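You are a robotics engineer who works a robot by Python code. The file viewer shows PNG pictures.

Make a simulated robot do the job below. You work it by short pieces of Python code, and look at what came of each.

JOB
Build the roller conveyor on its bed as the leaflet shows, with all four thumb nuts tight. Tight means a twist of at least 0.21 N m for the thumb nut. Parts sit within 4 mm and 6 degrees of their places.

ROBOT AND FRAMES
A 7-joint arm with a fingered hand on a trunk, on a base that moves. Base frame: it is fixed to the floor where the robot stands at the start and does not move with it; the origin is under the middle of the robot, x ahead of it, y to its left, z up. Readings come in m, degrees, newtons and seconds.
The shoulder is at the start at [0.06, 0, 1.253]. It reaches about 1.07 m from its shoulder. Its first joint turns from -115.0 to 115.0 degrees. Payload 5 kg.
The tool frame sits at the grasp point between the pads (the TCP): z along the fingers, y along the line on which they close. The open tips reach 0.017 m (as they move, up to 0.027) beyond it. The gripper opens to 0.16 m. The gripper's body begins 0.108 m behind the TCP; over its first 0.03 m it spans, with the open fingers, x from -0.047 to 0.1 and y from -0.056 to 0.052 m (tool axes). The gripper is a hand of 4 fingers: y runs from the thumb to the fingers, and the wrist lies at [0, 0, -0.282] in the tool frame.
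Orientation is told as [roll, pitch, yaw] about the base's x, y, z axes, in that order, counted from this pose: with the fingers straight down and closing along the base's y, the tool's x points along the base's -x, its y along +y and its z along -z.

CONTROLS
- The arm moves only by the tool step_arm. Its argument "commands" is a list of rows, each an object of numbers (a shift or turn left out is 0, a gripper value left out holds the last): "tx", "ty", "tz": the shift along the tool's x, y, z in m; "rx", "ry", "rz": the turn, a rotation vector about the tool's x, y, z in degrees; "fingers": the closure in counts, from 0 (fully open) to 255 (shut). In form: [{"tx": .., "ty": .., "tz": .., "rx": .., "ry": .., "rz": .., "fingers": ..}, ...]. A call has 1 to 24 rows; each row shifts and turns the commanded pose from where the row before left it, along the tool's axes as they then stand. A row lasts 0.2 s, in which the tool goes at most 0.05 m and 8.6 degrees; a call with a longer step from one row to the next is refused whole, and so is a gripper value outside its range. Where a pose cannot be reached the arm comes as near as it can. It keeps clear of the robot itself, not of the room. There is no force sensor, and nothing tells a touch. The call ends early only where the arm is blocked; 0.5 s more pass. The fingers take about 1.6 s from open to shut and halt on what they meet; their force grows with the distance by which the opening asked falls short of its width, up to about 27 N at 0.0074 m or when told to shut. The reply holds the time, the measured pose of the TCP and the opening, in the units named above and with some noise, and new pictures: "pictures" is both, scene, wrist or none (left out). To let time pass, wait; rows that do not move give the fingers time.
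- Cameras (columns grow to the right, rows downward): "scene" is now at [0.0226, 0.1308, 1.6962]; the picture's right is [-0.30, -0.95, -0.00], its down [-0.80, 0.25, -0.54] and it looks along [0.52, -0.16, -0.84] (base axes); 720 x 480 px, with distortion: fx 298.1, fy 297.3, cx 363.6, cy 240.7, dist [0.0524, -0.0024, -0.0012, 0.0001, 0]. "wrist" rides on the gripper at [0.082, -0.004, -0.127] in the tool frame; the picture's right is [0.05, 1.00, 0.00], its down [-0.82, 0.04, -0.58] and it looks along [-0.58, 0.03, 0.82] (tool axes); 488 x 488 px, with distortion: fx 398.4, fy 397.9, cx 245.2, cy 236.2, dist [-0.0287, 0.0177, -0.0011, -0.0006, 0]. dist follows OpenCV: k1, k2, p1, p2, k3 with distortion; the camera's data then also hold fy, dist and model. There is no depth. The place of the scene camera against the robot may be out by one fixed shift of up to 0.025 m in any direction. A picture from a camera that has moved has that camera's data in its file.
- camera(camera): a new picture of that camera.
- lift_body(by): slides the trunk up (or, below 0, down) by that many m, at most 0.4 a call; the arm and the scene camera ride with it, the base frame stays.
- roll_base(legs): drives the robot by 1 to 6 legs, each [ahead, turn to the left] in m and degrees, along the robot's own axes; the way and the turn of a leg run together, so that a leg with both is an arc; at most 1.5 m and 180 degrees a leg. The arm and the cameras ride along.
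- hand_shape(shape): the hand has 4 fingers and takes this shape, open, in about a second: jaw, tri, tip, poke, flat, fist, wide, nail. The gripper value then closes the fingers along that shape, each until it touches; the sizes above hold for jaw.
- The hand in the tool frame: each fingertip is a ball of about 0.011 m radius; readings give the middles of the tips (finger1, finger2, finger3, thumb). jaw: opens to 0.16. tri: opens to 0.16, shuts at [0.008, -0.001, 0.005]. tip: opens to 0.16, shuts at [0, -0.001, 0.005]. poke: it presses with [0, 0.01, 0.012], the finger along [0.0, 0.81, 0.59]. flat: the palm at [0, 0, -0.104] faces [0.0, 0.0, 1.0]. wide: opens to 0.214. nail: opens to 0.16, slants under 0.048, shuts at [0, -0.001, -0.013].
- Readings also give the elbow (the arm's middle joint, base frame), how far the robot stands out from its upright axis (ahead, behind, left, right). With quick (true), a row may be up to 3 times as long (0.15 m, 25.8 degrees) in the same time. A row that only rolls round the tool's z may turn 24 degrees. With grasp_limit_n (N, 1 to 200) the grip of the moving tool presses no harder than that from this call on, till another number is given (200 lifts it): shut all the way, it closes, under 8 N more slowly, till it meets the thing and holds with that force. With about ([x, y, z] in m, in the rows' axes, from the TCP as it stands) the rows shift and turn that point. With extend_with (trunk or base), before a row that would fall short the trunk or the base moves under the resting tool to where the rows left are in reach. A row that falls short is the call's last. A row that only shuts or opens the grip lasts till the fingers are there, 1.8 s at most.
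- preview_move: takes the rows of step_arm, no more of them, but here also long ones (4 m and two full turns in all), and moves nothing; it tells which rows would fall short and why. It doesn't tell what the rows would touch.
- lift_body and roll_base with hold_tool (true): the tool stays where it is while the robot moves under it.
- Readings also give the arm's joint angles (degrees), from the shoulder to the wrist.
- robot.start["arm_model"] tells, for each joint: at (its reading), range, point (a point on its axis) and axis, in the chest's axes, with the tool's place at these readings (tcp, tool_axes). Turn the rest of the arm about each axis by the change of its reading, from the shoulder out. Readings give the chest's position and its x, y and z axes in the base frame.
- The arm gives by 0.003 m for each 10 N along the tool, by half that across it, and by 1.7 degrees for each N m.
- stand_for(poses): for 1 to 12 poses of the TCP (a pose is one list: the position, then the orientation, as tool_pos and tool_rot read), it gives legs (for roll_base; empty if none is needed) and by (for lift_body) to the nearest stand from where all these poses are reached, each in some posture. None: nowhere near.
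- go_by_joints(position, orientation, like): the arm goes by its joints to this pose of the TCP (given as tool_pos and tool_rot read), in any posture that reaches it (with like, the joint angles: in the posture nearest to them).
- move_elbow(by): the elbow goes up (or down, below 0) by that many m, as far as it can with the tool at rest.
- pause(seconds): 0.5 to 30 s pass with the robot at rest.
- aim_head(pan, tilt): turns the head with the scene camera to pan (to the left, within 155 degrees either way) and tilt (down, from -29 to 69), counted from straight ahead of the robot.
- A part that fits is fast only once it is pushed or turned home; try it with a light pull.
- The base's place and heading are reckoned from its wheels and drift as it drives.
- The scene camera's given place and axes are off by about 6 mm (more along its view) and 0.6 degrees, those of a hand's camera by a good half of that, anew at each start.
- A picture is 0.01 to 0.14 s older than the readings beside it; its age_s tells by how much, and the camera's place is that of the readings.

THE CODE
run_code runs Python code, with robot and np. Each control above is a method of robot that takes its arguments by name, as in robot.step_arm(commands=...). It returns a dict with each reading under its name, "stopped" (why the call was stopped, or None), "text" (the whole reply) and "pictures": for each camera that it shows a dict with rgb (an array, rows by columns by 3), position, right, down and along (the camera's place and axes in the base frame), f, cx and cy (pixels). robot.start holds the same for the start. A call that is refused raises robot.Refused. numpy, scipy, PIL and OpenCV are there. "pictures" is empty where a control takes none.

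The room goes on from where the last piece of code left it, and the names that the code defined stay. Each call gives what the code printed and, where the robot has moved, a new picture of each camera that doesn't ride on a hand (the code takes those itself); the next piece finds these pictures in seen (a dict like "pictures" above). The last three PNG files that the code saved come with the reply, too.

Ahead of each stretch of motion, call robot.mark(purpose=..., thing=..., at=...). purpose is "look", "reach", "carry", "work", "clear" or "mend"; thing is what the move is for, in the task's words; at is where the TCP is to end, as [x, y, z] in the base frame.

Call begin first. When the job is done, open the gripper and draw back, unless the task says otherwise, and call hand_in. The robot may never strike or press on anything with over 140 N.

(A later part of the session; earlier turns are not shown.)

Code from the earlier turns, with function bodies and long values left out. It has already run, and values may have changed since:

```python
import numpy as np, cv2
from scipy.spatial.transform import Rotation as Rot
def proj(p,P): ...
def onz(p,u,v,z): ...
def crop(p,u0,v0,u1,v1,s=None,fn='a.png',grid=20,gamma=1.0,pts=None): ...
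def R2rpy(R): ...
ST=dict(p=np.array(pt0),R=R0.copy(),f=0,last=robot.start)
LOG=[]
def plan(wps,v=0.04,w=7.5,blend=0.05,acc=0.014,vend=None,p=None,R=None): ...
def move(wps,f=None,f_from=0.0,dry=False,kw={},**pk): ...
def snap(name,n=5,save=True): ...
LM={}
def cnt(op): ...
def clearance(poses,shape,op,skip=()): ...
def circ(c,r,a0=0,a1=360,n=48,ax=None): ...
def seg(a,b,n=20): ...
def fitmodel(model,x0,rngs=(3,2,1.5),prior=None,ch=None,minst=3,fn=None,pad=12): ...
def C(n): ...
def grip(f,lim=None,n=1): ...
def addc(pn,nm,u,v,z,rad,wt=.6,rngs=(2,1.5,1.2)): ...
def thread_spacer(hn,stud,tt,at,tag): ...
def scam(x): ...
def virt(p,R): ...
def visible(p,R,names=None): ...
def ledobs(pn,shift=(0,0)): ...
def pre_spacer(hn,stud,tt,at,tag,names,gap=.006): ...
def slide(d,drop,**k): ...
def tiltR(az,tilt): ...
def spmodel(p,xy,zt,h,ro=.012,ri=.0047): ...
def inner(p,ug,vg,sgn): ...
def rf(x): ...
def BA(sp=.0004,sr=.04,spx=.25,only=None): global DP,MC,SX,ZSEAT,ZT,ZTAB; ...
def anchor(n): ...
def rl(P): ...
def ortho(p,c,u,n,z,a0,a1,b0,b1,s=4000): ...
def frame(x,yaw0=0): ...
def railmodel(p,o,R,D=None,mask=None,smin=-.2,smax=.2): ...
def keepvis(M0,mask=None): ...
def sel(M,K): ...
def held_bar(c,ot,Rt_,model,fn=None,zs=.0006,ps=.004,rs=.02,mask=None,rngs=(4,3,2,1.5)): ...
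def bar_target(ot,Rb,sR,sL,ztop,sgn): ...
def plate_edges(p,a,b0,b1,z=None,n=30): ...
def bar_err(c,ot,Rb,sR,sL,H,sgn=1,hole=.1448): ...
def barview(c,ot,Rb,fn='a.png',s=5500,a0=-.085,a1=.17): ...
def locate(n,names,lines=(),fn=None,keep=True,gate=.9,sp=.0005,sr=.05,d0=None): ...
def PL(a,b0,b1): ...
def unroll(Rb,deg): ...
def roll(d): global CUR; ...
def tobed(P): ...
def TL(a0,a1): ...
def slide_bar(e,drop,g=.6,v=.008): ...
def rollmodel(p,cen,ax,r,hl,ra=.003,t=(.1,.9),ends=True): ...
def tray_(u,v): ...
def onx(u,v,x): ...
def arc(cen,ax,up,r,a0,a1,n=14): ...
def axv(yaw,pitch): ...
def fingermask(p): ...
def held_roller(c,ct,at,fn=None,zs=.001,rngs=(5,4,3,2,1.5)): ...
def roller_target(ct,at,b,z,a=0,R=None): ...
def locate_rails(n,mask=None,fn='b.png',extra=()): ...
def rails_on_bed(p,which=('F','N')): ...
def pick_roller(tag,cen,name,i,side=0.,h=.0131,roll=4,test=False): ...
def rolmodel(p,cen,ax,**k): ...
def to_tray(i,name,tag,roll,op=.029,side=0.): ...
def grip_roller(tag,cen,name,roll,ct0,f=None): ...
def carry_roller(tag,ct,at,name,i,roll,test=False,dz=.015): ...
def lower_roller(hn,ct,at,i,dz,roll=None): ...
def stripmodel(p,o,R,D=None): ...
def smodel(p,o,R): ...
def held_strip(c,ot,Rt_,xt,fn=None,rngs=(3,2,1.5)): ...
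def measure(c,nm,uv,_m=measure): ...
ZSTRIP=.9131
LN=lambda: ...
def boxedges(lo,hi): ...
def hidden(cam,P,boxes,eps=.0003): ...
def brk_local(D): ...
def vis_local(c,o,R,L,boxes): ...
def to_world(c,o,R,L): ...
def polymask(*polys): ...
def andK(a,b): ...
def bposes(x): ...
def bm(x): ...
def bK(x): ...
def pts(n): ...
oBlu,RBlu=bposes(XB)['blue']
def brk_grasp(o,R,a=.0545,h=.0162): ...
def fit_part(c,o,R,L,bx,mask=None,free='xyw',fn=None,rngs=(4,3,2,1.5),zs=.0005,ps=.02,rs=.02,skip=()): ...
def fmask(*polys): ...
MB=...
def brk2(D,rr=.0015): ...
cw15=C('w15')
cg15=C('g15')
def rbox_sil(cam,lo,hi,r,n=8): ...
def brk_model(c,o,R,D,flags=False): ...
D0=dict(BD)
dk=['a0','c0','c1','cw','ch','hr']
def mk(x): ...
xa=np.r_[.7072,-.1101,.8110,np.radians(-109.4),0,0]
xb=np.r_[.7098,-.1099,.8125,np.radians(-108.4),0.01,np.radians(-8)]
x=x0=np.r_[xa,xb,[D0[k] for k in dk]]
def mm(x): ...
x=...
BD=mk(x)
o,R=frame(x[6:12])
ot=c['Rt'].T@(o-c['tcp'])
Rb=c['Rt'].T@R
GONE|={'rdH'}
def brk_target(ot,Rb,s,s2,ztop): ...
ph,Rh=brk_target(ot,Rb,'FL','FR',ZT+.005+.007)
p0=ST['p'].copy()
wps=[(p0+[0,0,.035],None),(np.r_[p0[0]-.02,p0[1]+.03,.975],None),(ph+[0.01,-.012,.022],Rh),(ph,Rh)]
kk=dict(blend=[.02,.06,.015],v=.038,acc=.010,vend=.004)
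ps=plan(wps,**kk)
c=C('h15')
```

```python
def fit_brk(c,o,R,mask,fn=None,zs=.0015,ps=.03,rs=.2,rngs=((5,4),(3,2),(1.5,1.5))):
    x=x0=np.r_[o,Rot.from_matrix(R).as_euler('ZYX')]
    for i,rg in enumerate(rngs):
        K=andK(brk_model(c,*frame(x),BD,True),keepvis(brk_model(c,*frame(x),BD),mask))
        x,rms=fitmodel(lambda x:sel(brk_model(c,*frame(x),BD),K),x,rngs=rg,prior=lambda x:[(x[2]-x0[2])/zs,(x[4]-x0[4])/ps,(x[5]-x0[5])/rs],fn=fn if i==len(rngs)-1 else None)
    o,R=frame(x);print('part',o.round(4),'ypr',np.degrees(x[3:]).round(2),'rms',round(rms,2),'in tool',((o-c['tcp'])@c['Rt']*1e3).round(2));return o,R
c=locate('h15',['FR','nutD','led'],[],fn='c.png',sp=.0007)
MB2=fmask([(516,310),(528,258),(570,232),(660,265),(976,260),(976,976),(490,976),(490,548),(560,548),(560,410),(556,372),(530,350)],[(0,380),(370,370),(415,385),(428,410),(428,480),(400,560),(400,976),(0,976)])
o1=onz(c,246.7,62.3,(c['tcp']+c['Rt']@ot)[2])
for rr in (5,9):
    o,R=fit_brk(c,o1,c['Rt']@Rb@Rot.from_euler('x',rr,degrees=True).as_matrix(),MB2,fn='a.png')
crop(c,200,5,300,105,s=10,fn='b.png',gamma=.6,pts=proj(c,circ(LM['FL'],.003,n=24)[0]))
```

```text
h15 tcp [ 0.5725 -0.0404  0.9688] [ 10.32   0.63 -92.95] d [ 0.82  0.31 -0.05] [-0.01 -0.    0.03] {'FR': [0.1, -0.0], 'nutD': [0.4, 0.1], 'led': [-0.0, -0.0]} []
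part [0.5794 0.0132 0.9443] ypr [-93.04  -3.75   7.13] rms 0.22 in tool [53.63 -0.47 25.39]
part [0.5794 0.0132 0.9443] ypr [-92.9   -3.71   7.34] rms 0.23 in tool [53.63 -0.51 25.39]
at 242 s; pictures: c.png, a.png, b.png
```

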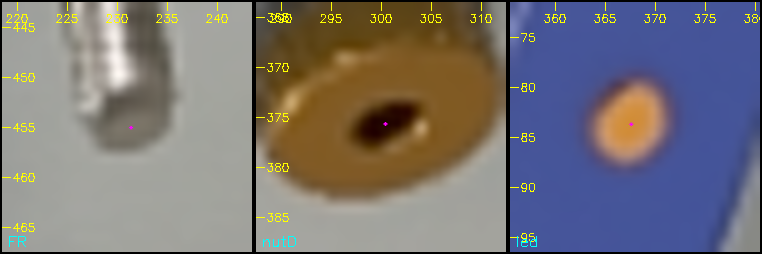

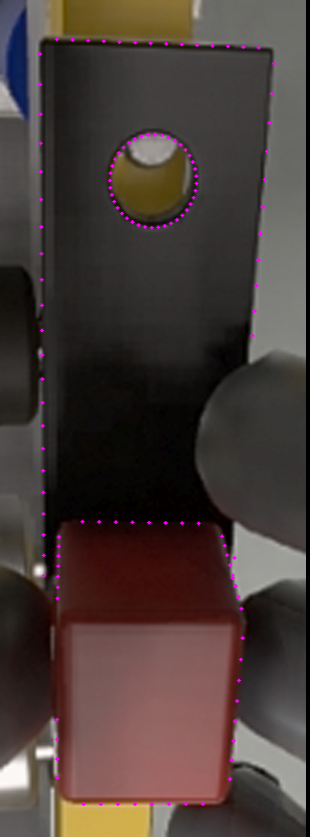

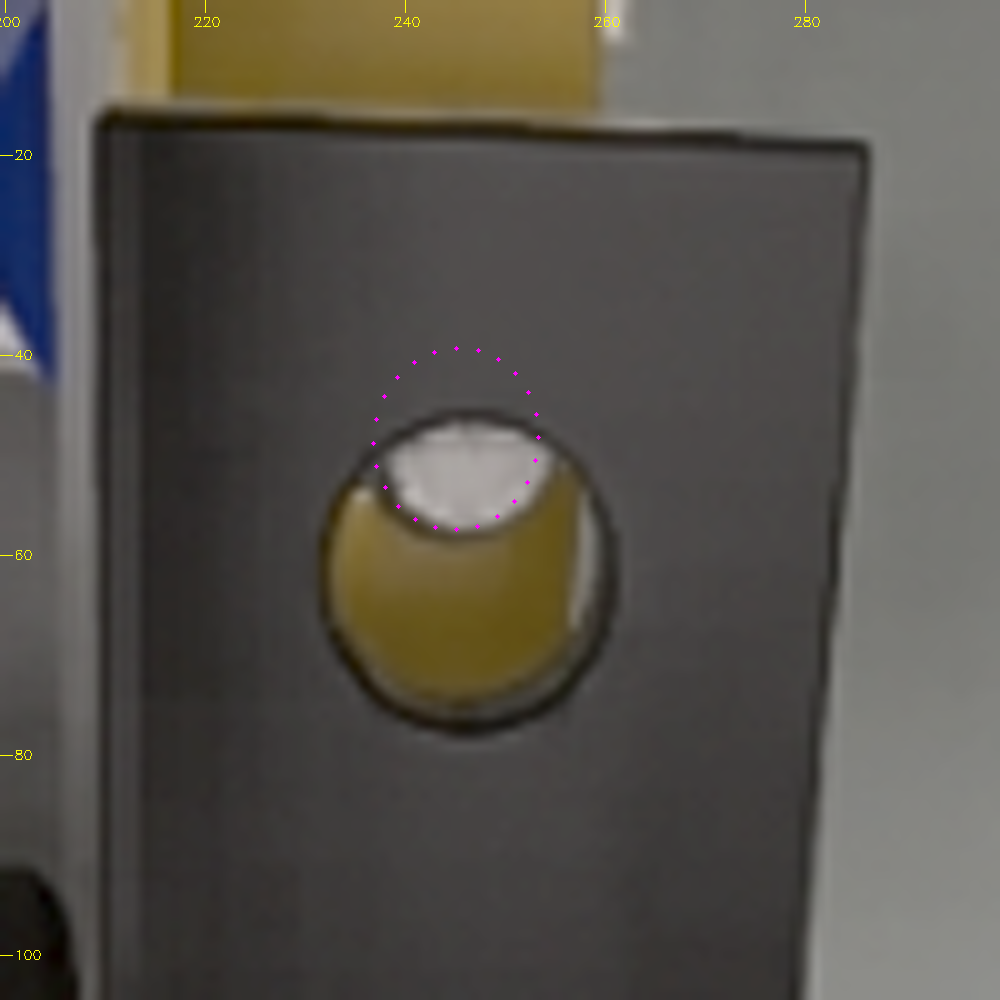

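```python
print(ST['last']['fingertips'],ST['last']['opening'])
print(LOG[-1])
print(LOG[-2])
```

```text
[[0.0308, 0.0162, 0.0059], [-0.0004, 0.021, 0.0076], [-0.0302, 0.0161, 0.0058], [-0.0003, -0.021, 0.0036]] 0.0146
clock: 241.9
tool_pos: [0.5716, -0.0396, 0.97]
tool_rot: [10.3, 0.7, -92.9]
opening: 0.0146
shape: jaw
fingertips: [[0.0308, 0.0162, 0.0059], [-0.0004, 0.021, 0.0076], [-0.0302, 0.0161, 0.0058], [-0.0003, -0.021, 0.0036]]
joint angles: [-5.7, 29.2, -12.3, 123.3, 16.2, 22.0, -27.3]
elbow: [0.3037, 0.0131, 1.5728]
joints allow a turn about the tool's z of: [260.0, -210.0]
trunk travel left (down, up): [-0.862, 0.128]
robot x, y, heading: [0.0248, -0.0019, -0.1]
stands out: [0.611, 0.302, 0.345, 0.345]
chest position: [0.0232, -0.0006, 1.2531]
chest axes: [[1.0, -0.0037, -0.0001], [0.0037, 1.0, -0.0001], [0.0001, 0.0001, 1.0]]
head pan, tilt: [-17.3, 57.2]
clock: 238.4
tool_pos: [0.6904, -0.1615, 0.832]
tool_rot: [3.5, -0.1, -109.5]
opening: 0.0159
shape: jaw
fingertips: [[0.0309, 0.0114, 0.0029], [-0.0006, 0.0227, 0.0069], [-0.0301, 0.0097, 0.003], [0.0002, -0.0177, 0.0017]]
joint angles: [3.8, 61.0, -15.5, 85.5, 14.2, 38.6, -21.8]
elbow: [0.4414, -0.0342, 1.4033]
joints allow a turn about the tool's z of: [230.0, -190.0]
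trunk travel left (down, up): [-0.862, 0.128]
robot x, y, heading: [0.0248, -0.0019, -0.1]
stands out: [0.741, 0.302, 0.345, 0.345]
chest position: [0.0232, 0.0014, 1.2531]
chest axes: [[1.0, -0.0037, -0.0001], [0.0037, 1.0, 0.0], [0.0001, 0.0, 1.0]]
head pan, tilt: [-17.3, 57.2]
at 242 s; pictures: none, as the robot has not moved
```

```python
ot=c['Rt'].T@(o-c['tcp']);Rb=c['Rt'].T@R
anchor('h15')
ph,Rh=brk_target(ot,Rb,'FL','FR',ZT+.005+.003);print(ph,R2rpy(Rh),ST['p'])
move([(ph,Rh)],v=.02,w=4,acc=.006,vend=.003)
snap('i15');c=locate('i15',['FR','nutD','led'],[],sp=.0007)
o,R=fit_brk(c,c['tcp']+c['Rt']@ot,c['Rt']@Rb,MB2,fn='a.png',zs=.002)
print('stud - hole bottom',((LM['FL']-(o+R@[0,0,-.005]))*1e3).round(2))
crop(c,200,5,300,105,s=10,fn='b.png',gamma=.6,pts=proj(c,circ(LM['FL'],.003,n=24)[0]))
```

```text
[ 0.5767 -0.0386  0.9669] [  2.9594   4.2986 -92.7234] [ 0.5725 -0.0404  0.9688]
t 243.4 pos [0.5775, -0.0384, 0.9678] rot [3.2, 4.2, -92.7] open 0.0147 q [-3.1, 32.6, -11.7, 116.0, 12.1, 35.7, -31.3] chest z 1.2531 stopped None
i15 tcp [ 0.5768 -0.0389  0.9673] [  3.21   4.22 -92.77] d [0.14 0.14 0.14] [-0. -0. -0.] {'nutD': [-0.0, 0.1], 'led': [0.0, -0.0]} []
part [0.5804 0.0163 0.9452] ypr [-92.    -1.26   0.2 ] rms 0.28 in tool [53.48 -0.58 26.11]
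stud - hole bottom [-0.28  0.52 -2.53]
at 243 s; pictures: scene, i15.png, a.png, b.png
```

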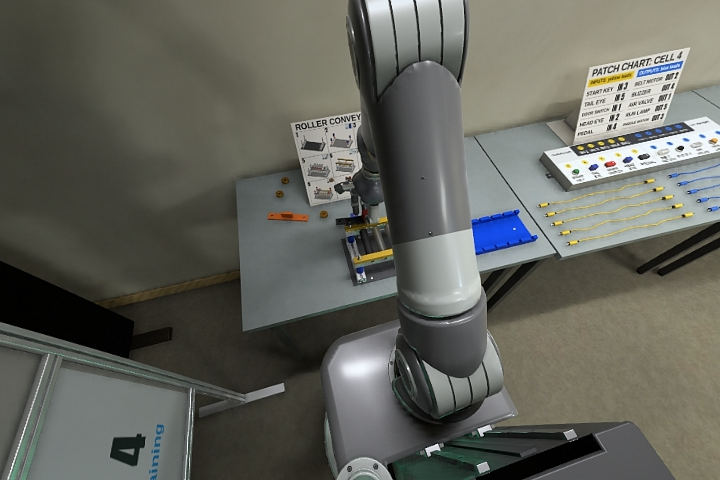

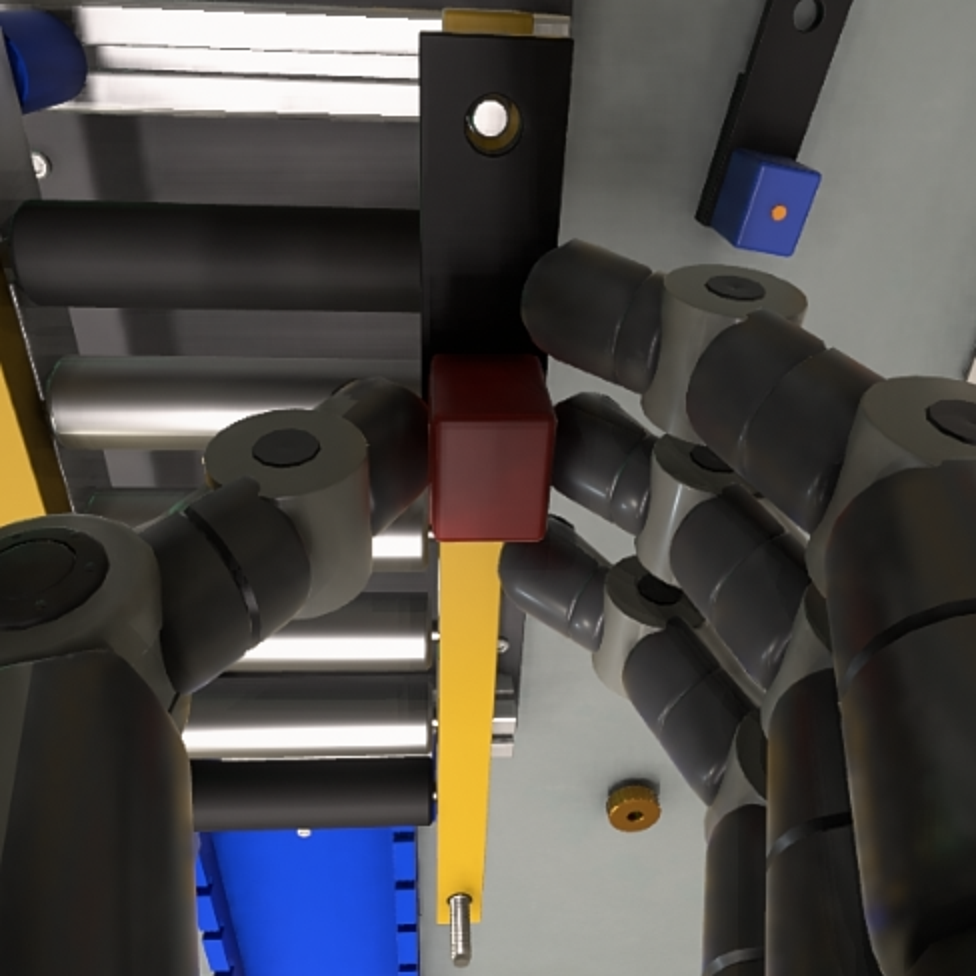

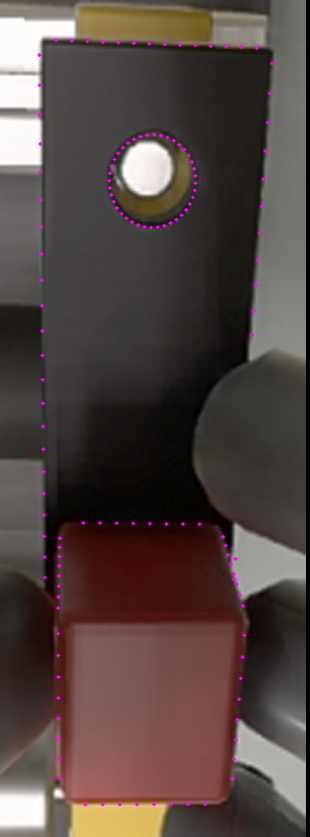

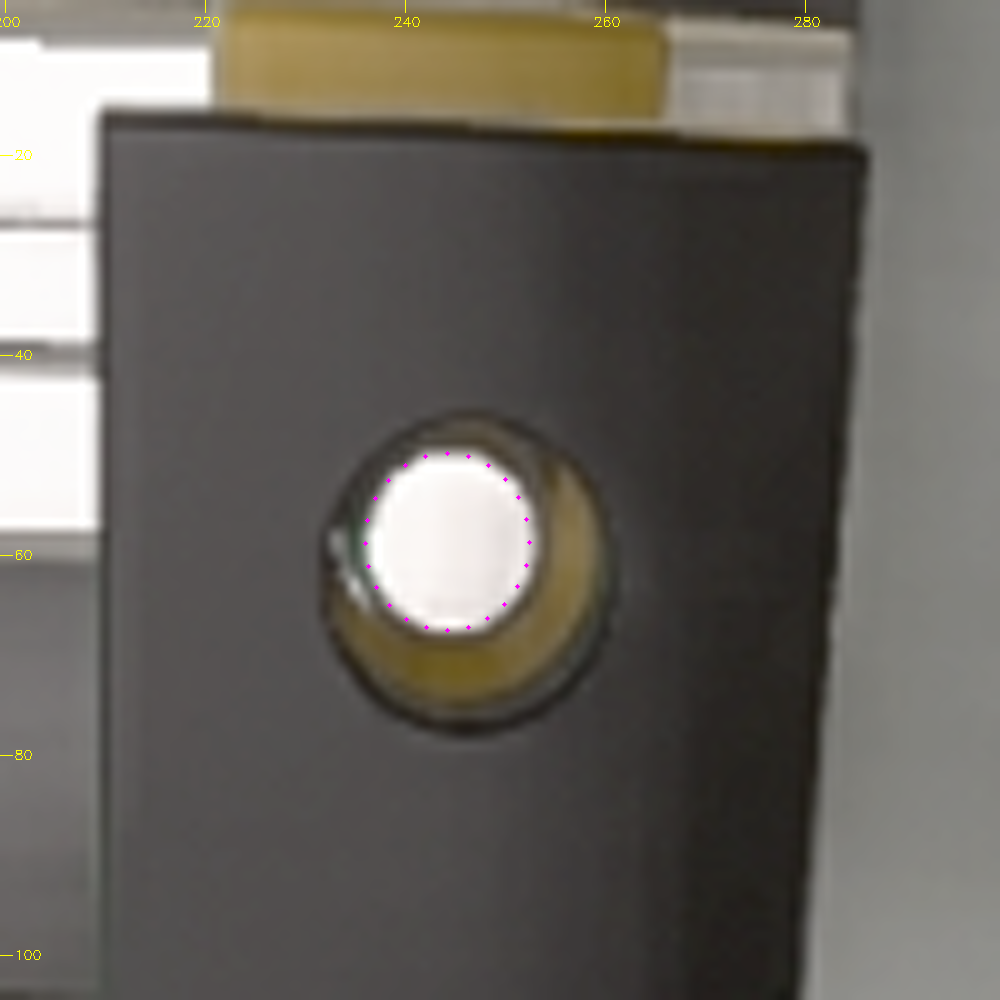

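```python
def strip_fit(c,sL,sR,mask,fn=None,spans=((-.0135,-.008),(.15,.28))):
    u=LM[sR]-LM[sL];u[2]=0;u/=np.linalg.norm(u);n=np.cross([0,0,1.],u);o=np.r_[LM[sL][:2],0]
    def m(x):
        P=lambda a,s:o+u*a+n*(x[0]+(x[1]-x[0])*a/.29+s*x[2])+[0,0,ZSTRIP]
        return [(c,*seg(P(a0,s),P(a1,s),16)) for s in(-1,1) for a0,a1 in spans]
    x0=np.array([0,0,.009]);K=keepvis(m(x0),mask)
    x,rms=fitmodel(lambda x:sel(m(x),K),x0,fn=fn,prior=lambda x:[(x[2]-.009)/.0005]);print('strip offset at L,R stud, halfwidth mm',(x*1e3).round(2),round(rms,2));return x,u,n
xs,u,n=strip_fit(c,'FL','FR',None,fn='a.png',spans=((-.0135,-.011),(.11,.28)))
for a in(0,.02,.07):print(a,'bracket lateral mm',round((o+R@[a,0,-.008]-LM['FL'])@n*1e3,2))
```

```text
strip offset at L,R stud, halfwidth mm [ 0.55 -0.03  9.09] 0.22
0 bracket lateral mm 0.31
0.02 bracket lateral mm 0.35
0.07 bracket lateral mm 0.46
at 243 s; pictures: a.png
```

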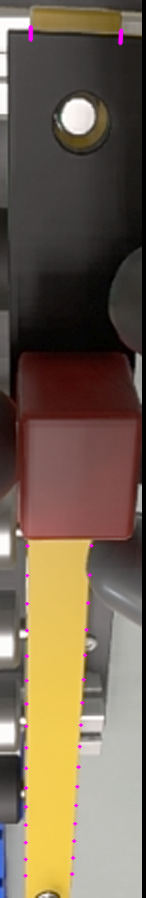

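```python
ot=c['Rt'].T@(o-c['tcp']);Rb=c['Rt'].T@R
move([(ST['p']+[0,.0004,-.0262],None)],v=.007,acc=.003,vend=.002)
snap('j15');c=locate('j15',['FR','nutD','led','FL'],[],sp=.0007,fn='c.png')
o,R=fit_brk(c,c['tcp']+c['Rt']@ot,c['Rt']@Rb,MB2,fn='a.png',zs=.002)
print([round((o+R@[a,0,-.008]-LM['FL'])@n*1e3,2) for a in(0,.02,.07)],[round((o+R@[a,0,0])[2],4) for a in(0,.07)])
```

```text
t 245.1 pos [0.5773, -0.0391, 0.9412] rot [3.2, 4.2, -92.7] open 0.0147 q [-1.9, 35.7, -10.1, 115.9, 14.4, 32.1, -31.6] chest z 1.2531 stopped None
j15 tcp [ 0.5764 -0.0378  0.9409] [  3.26   4.17 -92.81] d [-0.27  0.62 -0.11] [ 0.02 -0.01  0.03] {'nutD': [0.2, -0.2], 'led': [0.1, -0.1], 'FL': [-0.1, 0.1]} []
part [0.5803 0.0171 0.9178] ypr [-92.18  -2.85   0.81] rms 0.31 in tool [53.15 -0.34 27.09]
[np.float64(0.27), np.float64(0.25), np.float64(0.21)] [np.float64(0.9178), np.float64(0.9213)]
at 245 s; pictures: scene, j15.png, c.png, a.png
```

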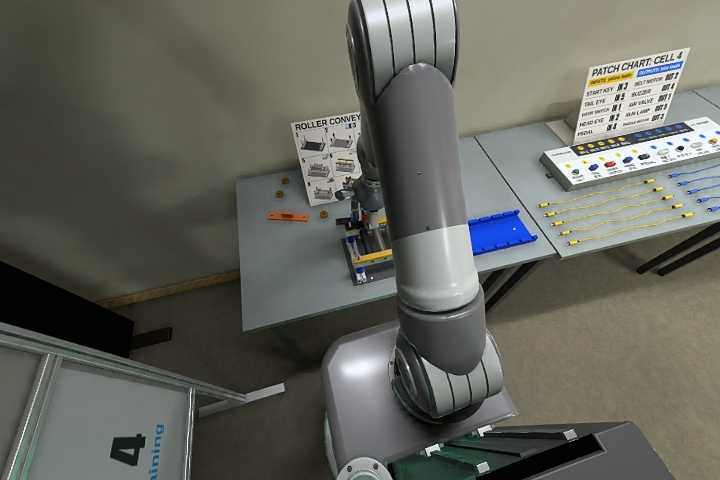

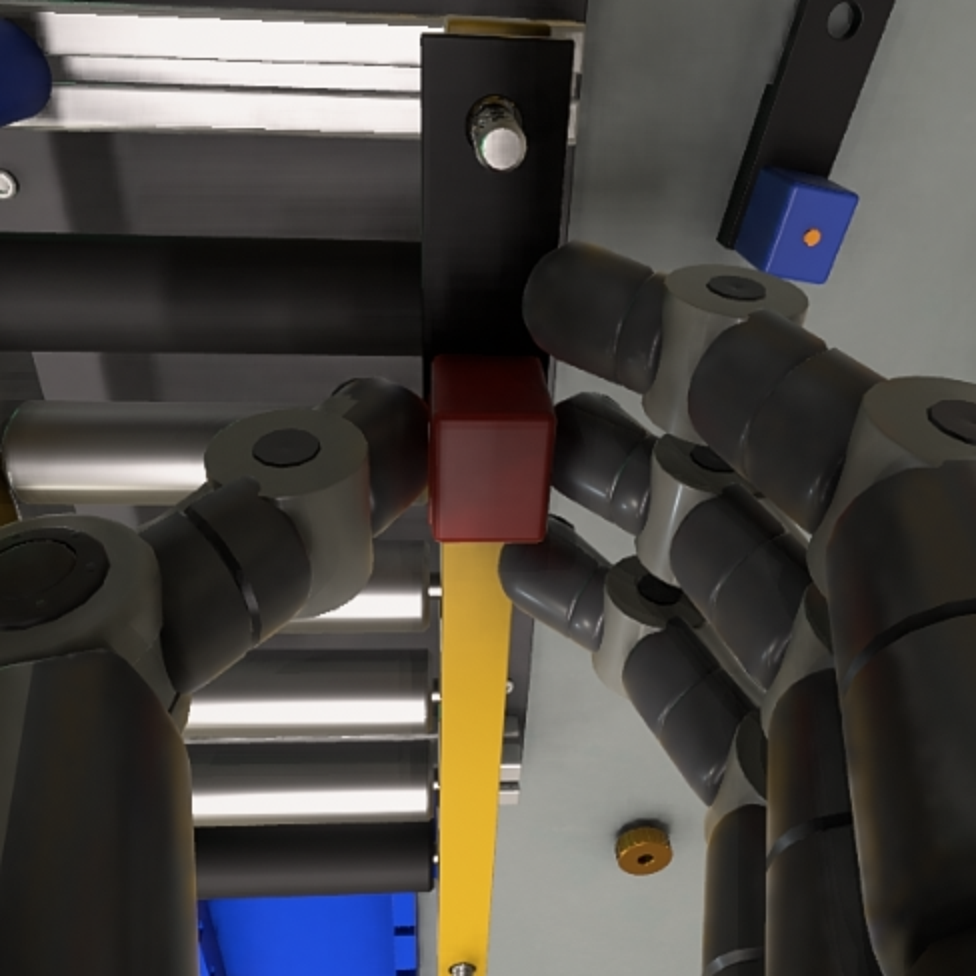

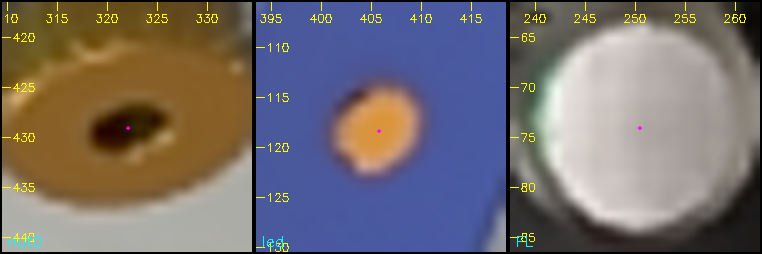

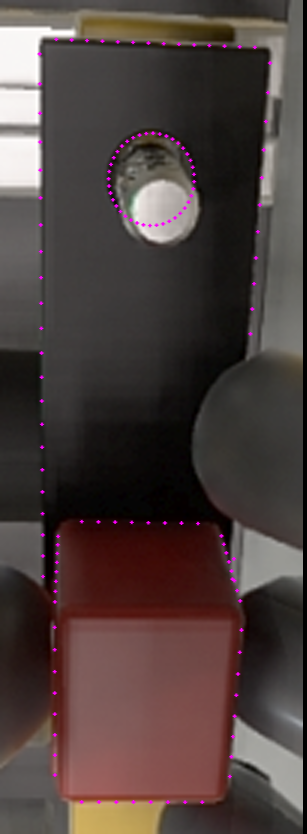

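```python
move([(ST['p']+[0,0,-.0025],None)],v=.003,acc=.003,vend=.002)
robot.mark(purpose='clear',thing='red sensor bracket',at=[.577,-.038,.975])
grip(cnt(.044))
snap('r15');c=locate('r15',['nutD','led','FL'],[],sp=.0007)
MB3=fmask([(600,310),(620,240),(976,240),(976,976),(560,976),(560,548),(600,500)],[(0,370),(370,370),(380,480),(400,976),(0,976)])
o,R=fit_brk(c,np.r_[o[:2],.9181],Rot.from_euler('z',-92.1,degrees=True).as_matrix(),MB3,fn='a.png',zs=.002,ps=.05)
print([round((o+R@[a,0,-.008]-LM['FL'])@n*1e3,2) for a in(0,.02,.07)],[round((o+R@[a,0,0])[2],4) for a in(0,.07)])
```

```text
t 245.8 pos [0.5777, -0.0378, 0.9404] rot [3.2, 4.2, -92.7] open 0.0148 q [-1.8, 35.9, -10.0, 115.8, 14.5, 32.0, -31.6] chest z 1.2531 stopped None
t 247.1 pos [0.5781, -0.0379, 0.9388] rot [3.2, 4.3, -92.7] open 0.0428 q [-1.8, 36.0, -9.9, 115.8, 14.6, 31.9, -31.6] chest z 1.253 stopped None
[[0.0295, 0.0319, 0.0059], [0.0005, 0.0327, 0.006], [-0.03, 0.032, 0.006], [0.0004, -0.0337, 0.0038]]
r15 tcp [ 0.577  -0.0375  0.9387] [  3.19   4.27 -92.81] d [-0.01  0.1   0.11] [-0.   -0.01  0.01] {'nutD': [0.2, -0.1], 'led': [0.0, 0.1], 'FL': [-0.0, -0.0]} []
part [0.5806 0.0171 0.9187] ypr [-92.3   -1.59  -0.36] rms 0.25 in tool [53.1  -0.46 24.06]
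[np.float64(0.39), np.float64(0.33), np.float64(0.18)] [np.float64(0.9187), np.float64(0.9206)]
at 247 s; pictures: scene, r15.png, a.png
```

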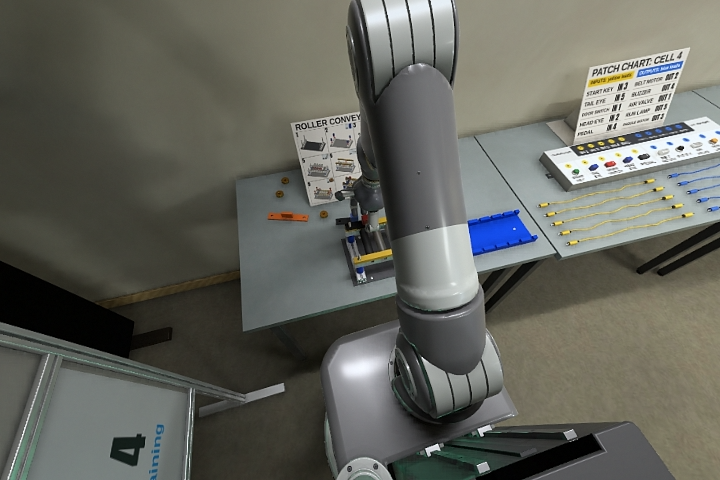

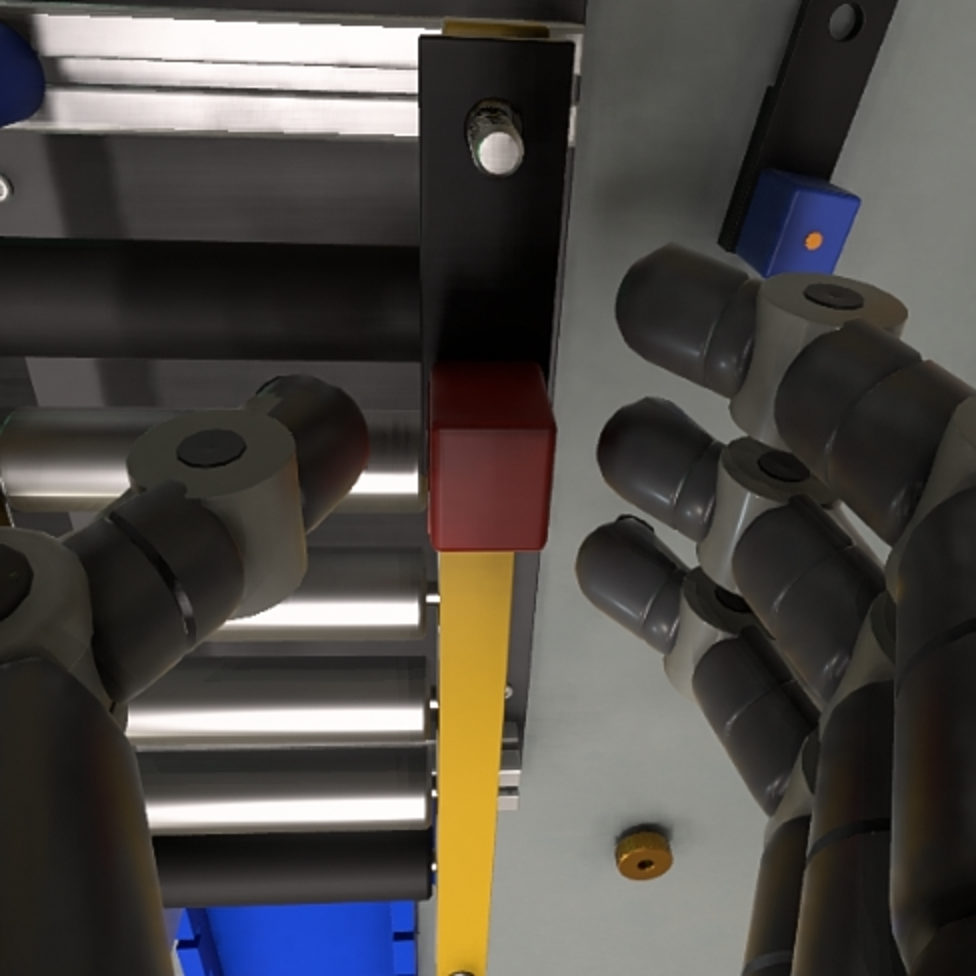

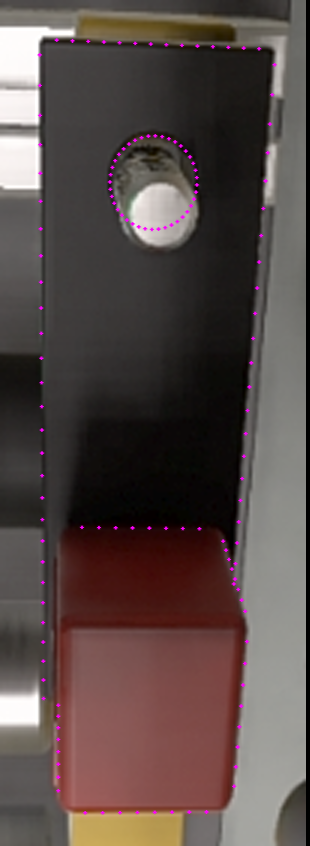

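```python
anchor('r15')
pg,Rg=brk_grasp(np.r_[oBlu[:2],.8106],RBlu,a=.053);print(pg,R2rpy(Rg))
wps=[(ST['p']+[0.0,0,.043],None),(np.r_[pg[0]-.012,pg[1]-.002,.982],Rg),(np.r_[pg[:2],.878],Rg)]
kk=dict(blend=[.014,.045])
ps=plan(wps,**kk);print(len(ps),[np.round(p,3).tolist() for p,R_ in ps]);print(clearance(ps+[(pg,Rg)],'jaw',.046))
robot.mark(purpose='reach',thing='blue sensor bracket',at=[float(a) for a in pg])
move(wps,**kk)
snap('w16');c=C('w16');print(c['tcp'],R2rpy(c['Rt']))
```

```text
[ 0.6808 -0.0214  0.8319] [   3.3       0.     -100.1112]
9 [[0.577, -0.038, 0.946], [0.577, -0.038, 0.966], [0.595, -0.035, 0.982], [0.634, -0.029, 0.981], [0.661, -0.025, 0.969], [0.674, -0.023, 0.939], [0.678, -0.022, 0.906], [0.68, -0.021, 0.885], [0.681, -0.021, 0.878]]
{'NR': 0.224, 'NL': 0.084, 'FR': 0.192, 'FL': 0.026, 'leaf': 0.07, 'minz': 0.812}
t 249.3 pos [0.6814, -0.0214, 0.8751] rot [3.1, 0.0, -100.1] open 0.0434 q [-8.9, 53.0, -14.2, 93.8, 10.4, 37.9, -16.2] chest z 1.2531 stopped None
[ 0.6803 -0.0216  0.8763] [   3.0514   -0.0447 -100.1411]
at 249 s; pictures: scene, w16.png
```

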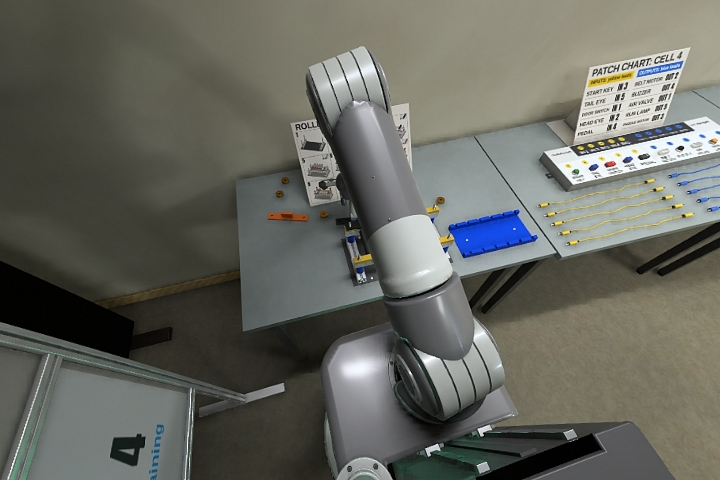

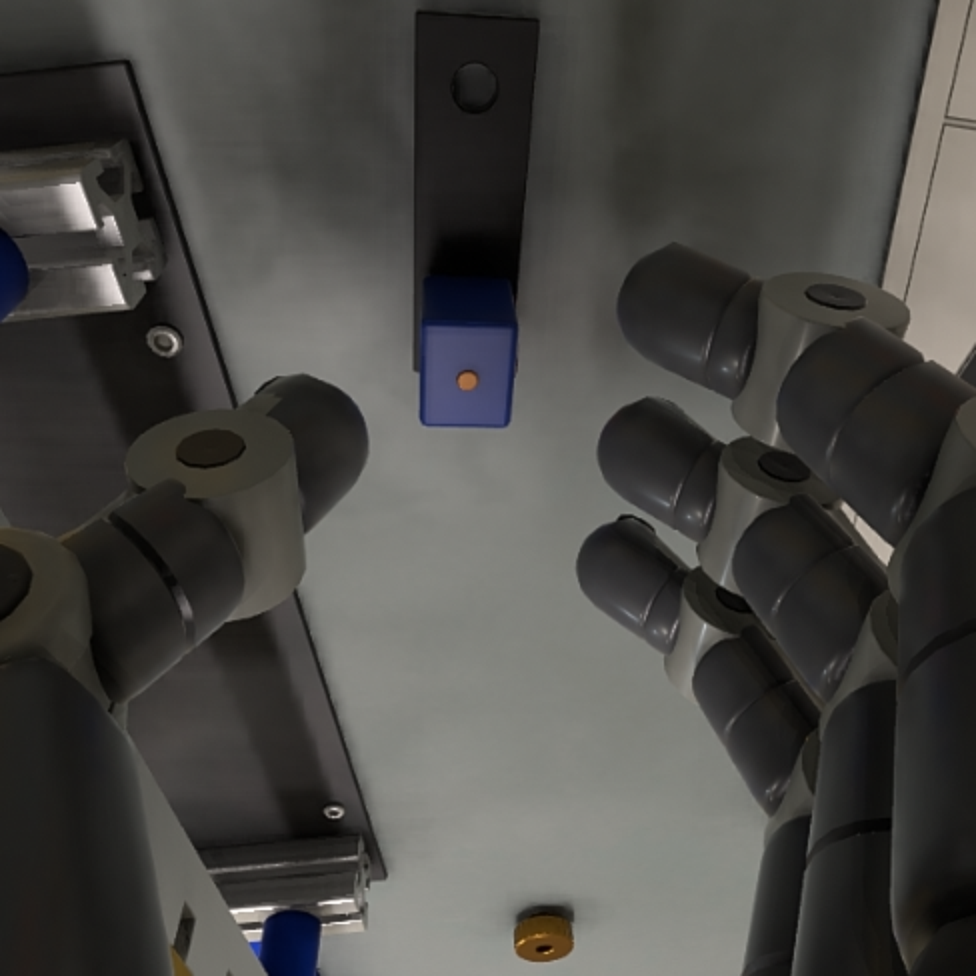

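```python
c=locate('w16',['scFL','scFR','led','nutD'],[],sp=.0007)
o,R=fit_brk(c,np.r_[oBlu[:2],.8106],RBlu,None,zs=.0004,ps=.001,rs=.001,rngs=((3,2),(1.5,1.5)))
anchor('w16');oBlu,RBlu=o.copy(),R.copy()
pg,Rg=brk_grasp(o,R,a=.053);print(pg,R2rpy(Rg),ST['p'])
assert np.linalg.norm(pg[:2]-ST['p'][:2])<.003
move([(pg,Rg)],v=.025,acc=.008,vend=.005,f=cnt(.034))
grip(cnt(.012),n=3)
snap('g16');c=C('g16');print(c['tcp'],R2rpy(c['Rt']))
```

```text
w16 tcp [ 0.6808 -0.0211  0.8771] [   3.02   -0.03 -100.14] d [0.51 0.47 0.77] [0.02 0.03 0.01] {'scFL': [-0.5, 0.5], 'scFR': [-0.5, -0.0], 'led': [0.4, -0.1], 'nutD': [0.7, -0.5]} []
part [0.6889 0.0309 0.8109] ypr [-100.37   -0.     -0.  ] rms 0.14 in tool [52.6  -4.59 66.03]
[ 0.6803 -0.0214  0.8322] [   3.3       0.     -100.3727] [ 0.6808 -0.0211  0.8771]
t 250.7 pos [0.6815, -0.0221, 0.8309] rot [3.6, -0.1, -100.1] open 0.0346 q [-7.7, 57.9, -12.5, 92.3, 12.5, 33.1, -15.5] chest z 1.2531 stopped None
t 252.6 pos [0.6815, -0.0217, 0.8325] rot [3.6, 0.0, -100.1] open 0.0137 q [-7.7, 57.8, -12.5, 92.4, 12.5, 33.0, -15.6] chest z 1.2531 stopped None
[[0.0298, 0.0071, 0.0026], [0.0004, 0.0238, 0.008], [-0.0297, 0.0077, 0.0031], [-0.0003, -0.0148, 0.0022]]
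[ 0.6806 -0.0213  0.8319] [   3.5863   -0.0638 -100.0905]
at 253 s; pictures: scene, g16.png
```

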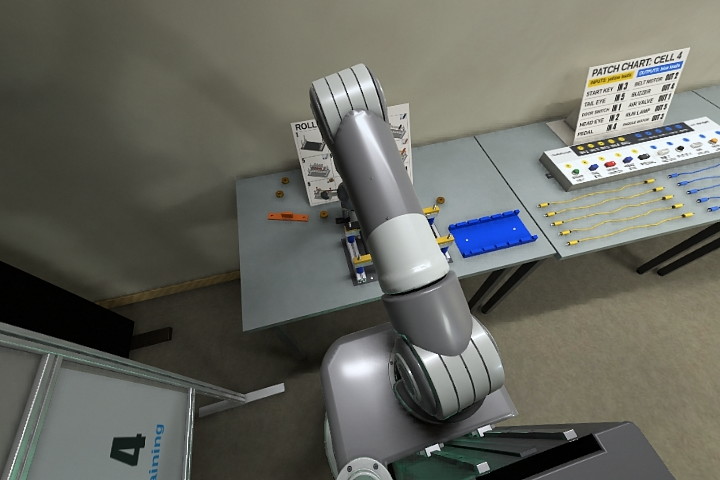

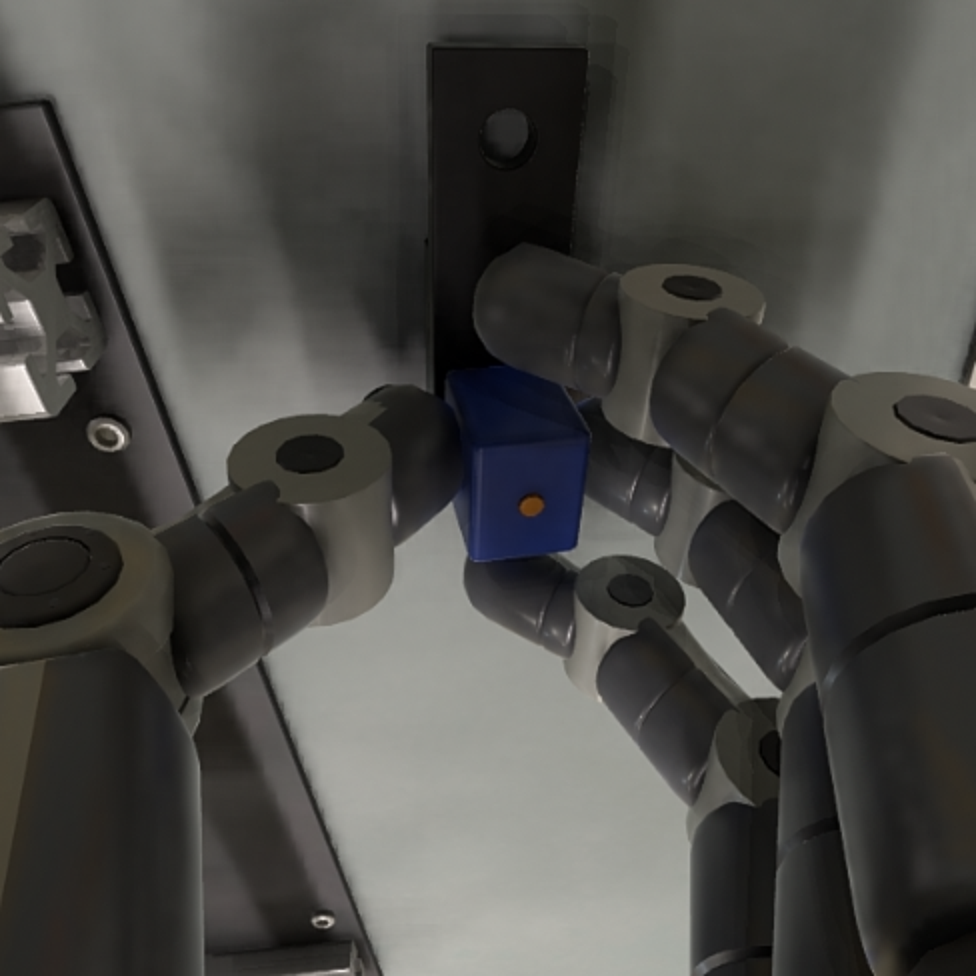

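```python
GONE|={'blH','led'}
MB=fmask([(466,310),(480,262),(525,232),(640,265),(976,260),(976,976),(596,976),(596,425),(545,385),(485,360)],[(0,380),(400,375),(445,395),(463,430),(463,500),(400,560),(400,976),(0,976)])
o,R=fit_brk(c,onz(c,254,69.5,.8128),RBlu@Rot.from_euler('x',-9,degrees=True).as_matrix(),MB,fn='a.png')
otg=c['Rt'].T@(o-c['tcp']);Rbg=c['Rt'].T@R
ot2=ot+[-.001,0,-.002];Rb2=Rb@Rot.from_euler('y',0.02).as_matrix()
anchor('g16')
ph,Rh=brk_target(ot2,Rb2,'NL','NR',ZT+.005+.008);print(ph,R2rpy(Rh))
p0=ST['p'].copy()
wps=[(p0+[0,0,.035],None),(np.r_[p0[0]-.012,p0[1],1.002],None),(np.r_[ph[0]+.012,ph[1],1.002],Rh),(ph,Rh)]
kk=dict(blend=[.02,.055,.025],v=.04,acc=.010,vend=.004)
ps=plan(wps,**kk);print(len(ps),[np.round(p+R_@(ot2+Rb2@[0.045,0,-.011]),3).tolist() for p,R_ in ps])
robot.mark(purpose='carry',thing='blue sensor bracket',at=[float(a) for a in brk_target(ot2,Rb2,'NL','NR',ZSTRIP+.005)[0]])
move(wps,dry=True,**kk)
```

```text
part [0.6925 0.0301 0.8132] ypr [-98.49   0.23  -8.86] rms 0.29 in tool [52.77  1.59 18.81]
[ 0.4547 -0.0328  0.9707] [  2.9995   4.3292 -92.9107]
18 [[0.683, -0.015, 0.805], [0.683, -0.015, 0.819], [0.683, -0.015, 0.842], [0.68, -0.015, 0.874], [0.677, -0.015, 0.911], [0.669, -0.015, 0.944], [0.649, -0.016, 0.964], [0.617, -0.017, 0.97], [0.583, -0.019, 0.971], [0.552, -0.02, 0.971], [0.525, -0.021, 0.971], [0.501, -0.022, 0.971], [0.481, -0.023, 0.971], [0.469, -0.024, 0.965], [0.463, -0.024, 0.955], [0.459, -0.024, 0.947], [0.457, -0.024, 0.942], [0.456, -0.024, 0.94]]
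18 every row is in reach
fingertips at the last pose, as now bent (base frame): [[0.464, -0.003, 0.97], [0.48, -0.034, 0.965], [0.462, -0.063, 0.966], [0.441, -0.032, 0.968]]
at 253 s; pictures: scene, a.png
```

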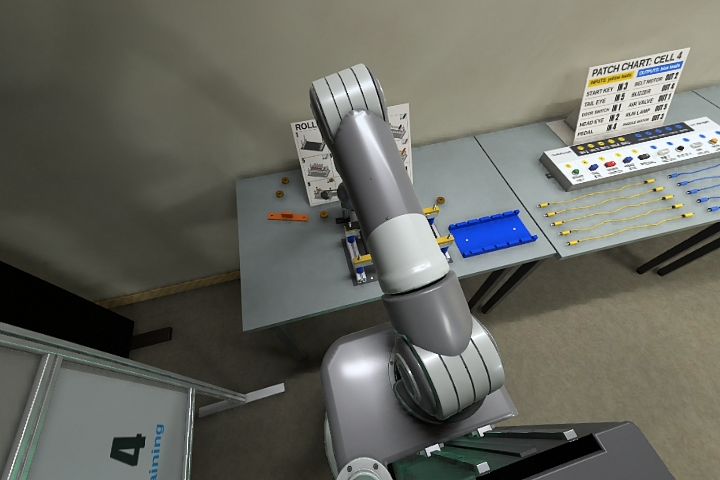

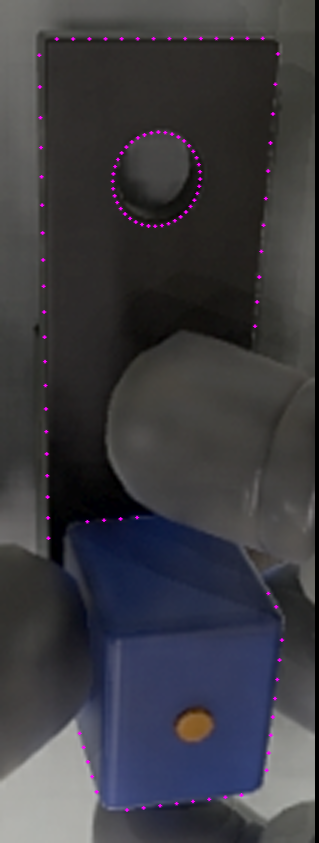

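```python
move(wps,**kk)
snap('h16');c=C('h16');print(c['tcp'],R2rpy(c['Rt']),ST['last']['fingertips'])
print({k:proj(c,LM[k]).round(1).tolist() for k in('FL','FR','NR','NL','scNL','scNR','nutD','tr1','tr2')},proj(c,c['tcp']+c['Rt']@ot2))
```

```text
t 256.7 pos [0.456, -0.032, 0.9716] rot [2.8, 4.2, -93.4] open 0.0124 q [-1.7, 21.3, -10.6, 136.7, 16.8, 24.9, -32.5] chest z 1.2531 stopped None
[ 0.4558 -0.0325  0.971 ] [  2.7604   4.2127 -93.463 ] [[0.0293, 0.0127, 0.0046], [-0.0013, 0.0209, 0.0071], [-0.0301, 0.012, 0.0048], [0.0006, -0.0195, 0.0041]]
{'FL': [547.7, 70.0], 'FR': [389.6, 469.6], 'NR': [232.8, 476.5], 'NL': [240.1, 62.6], 'scNL': [199.9, 88.6], 'scNR': [207.3, 321.7], 'nutD': [421.9, 401.9], 'tr1': [258.9, 410.6], 'tr2': [253.2, 489.4]} [246.069  67.301]
at 257 s; pictures: scene, h16.png
```

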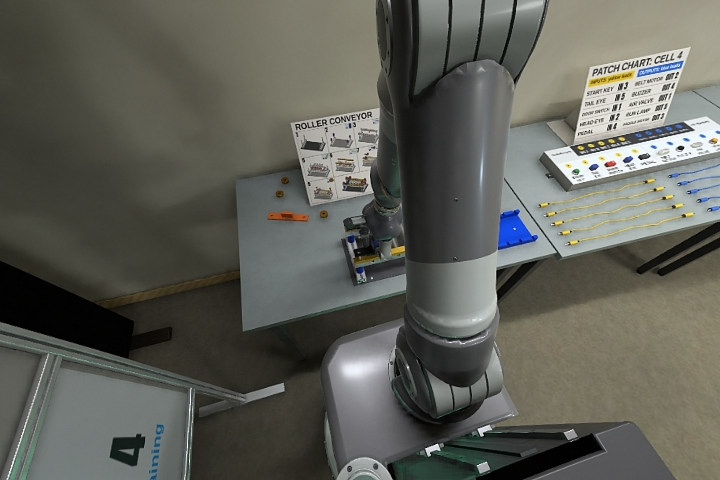

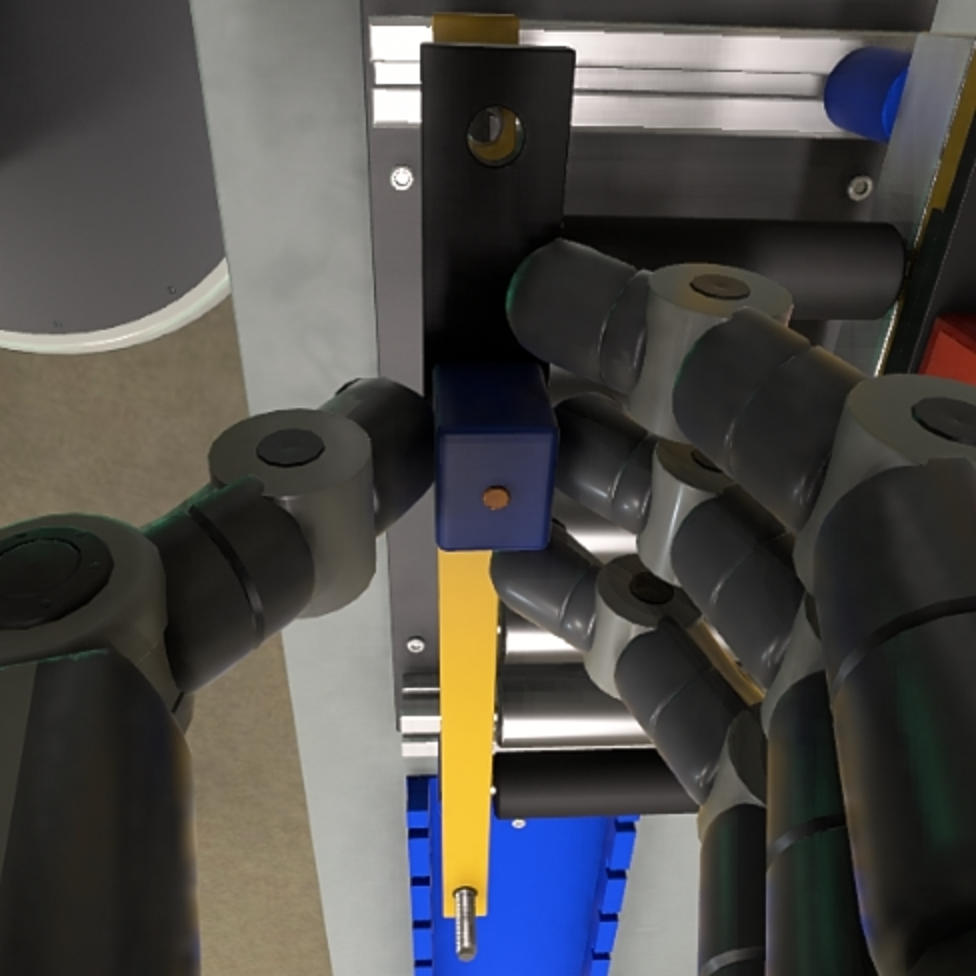

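```python
c=locate('h16',['scNL','scFL','scNR','tr1','NR'],[],sp=.0007,fn='c.png')
MB2=fmask([(498,310),(512,258),(555,230),(660,260),(976,260),(976,976),(482,976),(482,556),(566,556),(566,420),(556,376),(515,350)],[(0,380),(370,370),(420,385),(434,410),(434,480),(400,560),(400,976),(0,976)])
o,R=fit_brk(c,c['tcp']+c['Rt']@ot2,c['Rt']@Rb2,MB2,fn='a.png',zs=.003,ps=.05)
print('stud - hole bottom',((LM['NL']-(o+R@[0,0,-.005]))*1e3).round(2))
xs,u,n=strip_fit(c,'NL','NR',None,spans=((-.013,-.005),(.125,.28)))
print([round((o+R@[a,0,-.008]-LM['NL'])@n*1e3,2) for a in(0,.02,.07)])
# strip height from its width and from its ends
def m(x):
    P=lambda a,s:np.r_[LM['NL'][:2],0]+u*a+n*(x[0]+(x[1]-x[0])*a/.29+s*.00905)+[0,0,x[2]+(x[3]-x[2])*a/.29]
    return [(c,*seg(P(a0,s),P(a1,s),16)) for s in(-1,1) for a0,a1 in((-.013,-.005),(.125,.28))]+[(c,*circ(P(.29,0),.0047,a0=-20,a1=200,n=16))]
print(fitmodel(m,[xs[0],xs[1],ZSTRIP,ZSTRIP]))
crop(c,200,0,300,100,s=10,fn='b.png',gamma=.6,pts=np.vstack([proj(c,circ(LM['NL'],.003,n=24)[0]),proj(c,seg(np.r_[LM['NL'][:2],ZSTRIP]-u*.014-n*.009,np.r_[LM['NL'][:2],ZSTRIP]-u*.014+n*.009)[0])]))
```

```text
h16 tcp [ 0.4555 -0.0323  0.9706] [  2.74   4.22 -93.42] d [-0.35  0.25 -0.38] [0.   0.02 0.05] {'scNL': [0.1, 0.2], 'scFL': [-0.4, -0.3], 'scNR': [0.2, -0.4], 'tr1': [0.1, -0.3], 'NR': [0.0, 0.7]} []
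part [0.4598 0.0212 0.9497] ypr [-92.58  -0.25  -1.23] rms 0.25 in tool [51.97 -0.09 24.85]
stud - hole bottom [-1.52  0.07 -6.96]
strip offset at L,R stud, halfwidth mm [-0.8  -0.17  8.96] 0.15
[np.float64(1.46), np.float64(1.3), np.float64(0.89)]
(array([-0.0008, -0.0001,  0.9106,  0.9128]), 0.1646657496851022)
at 257 s; pictures: c.png, a.png, b.png
```

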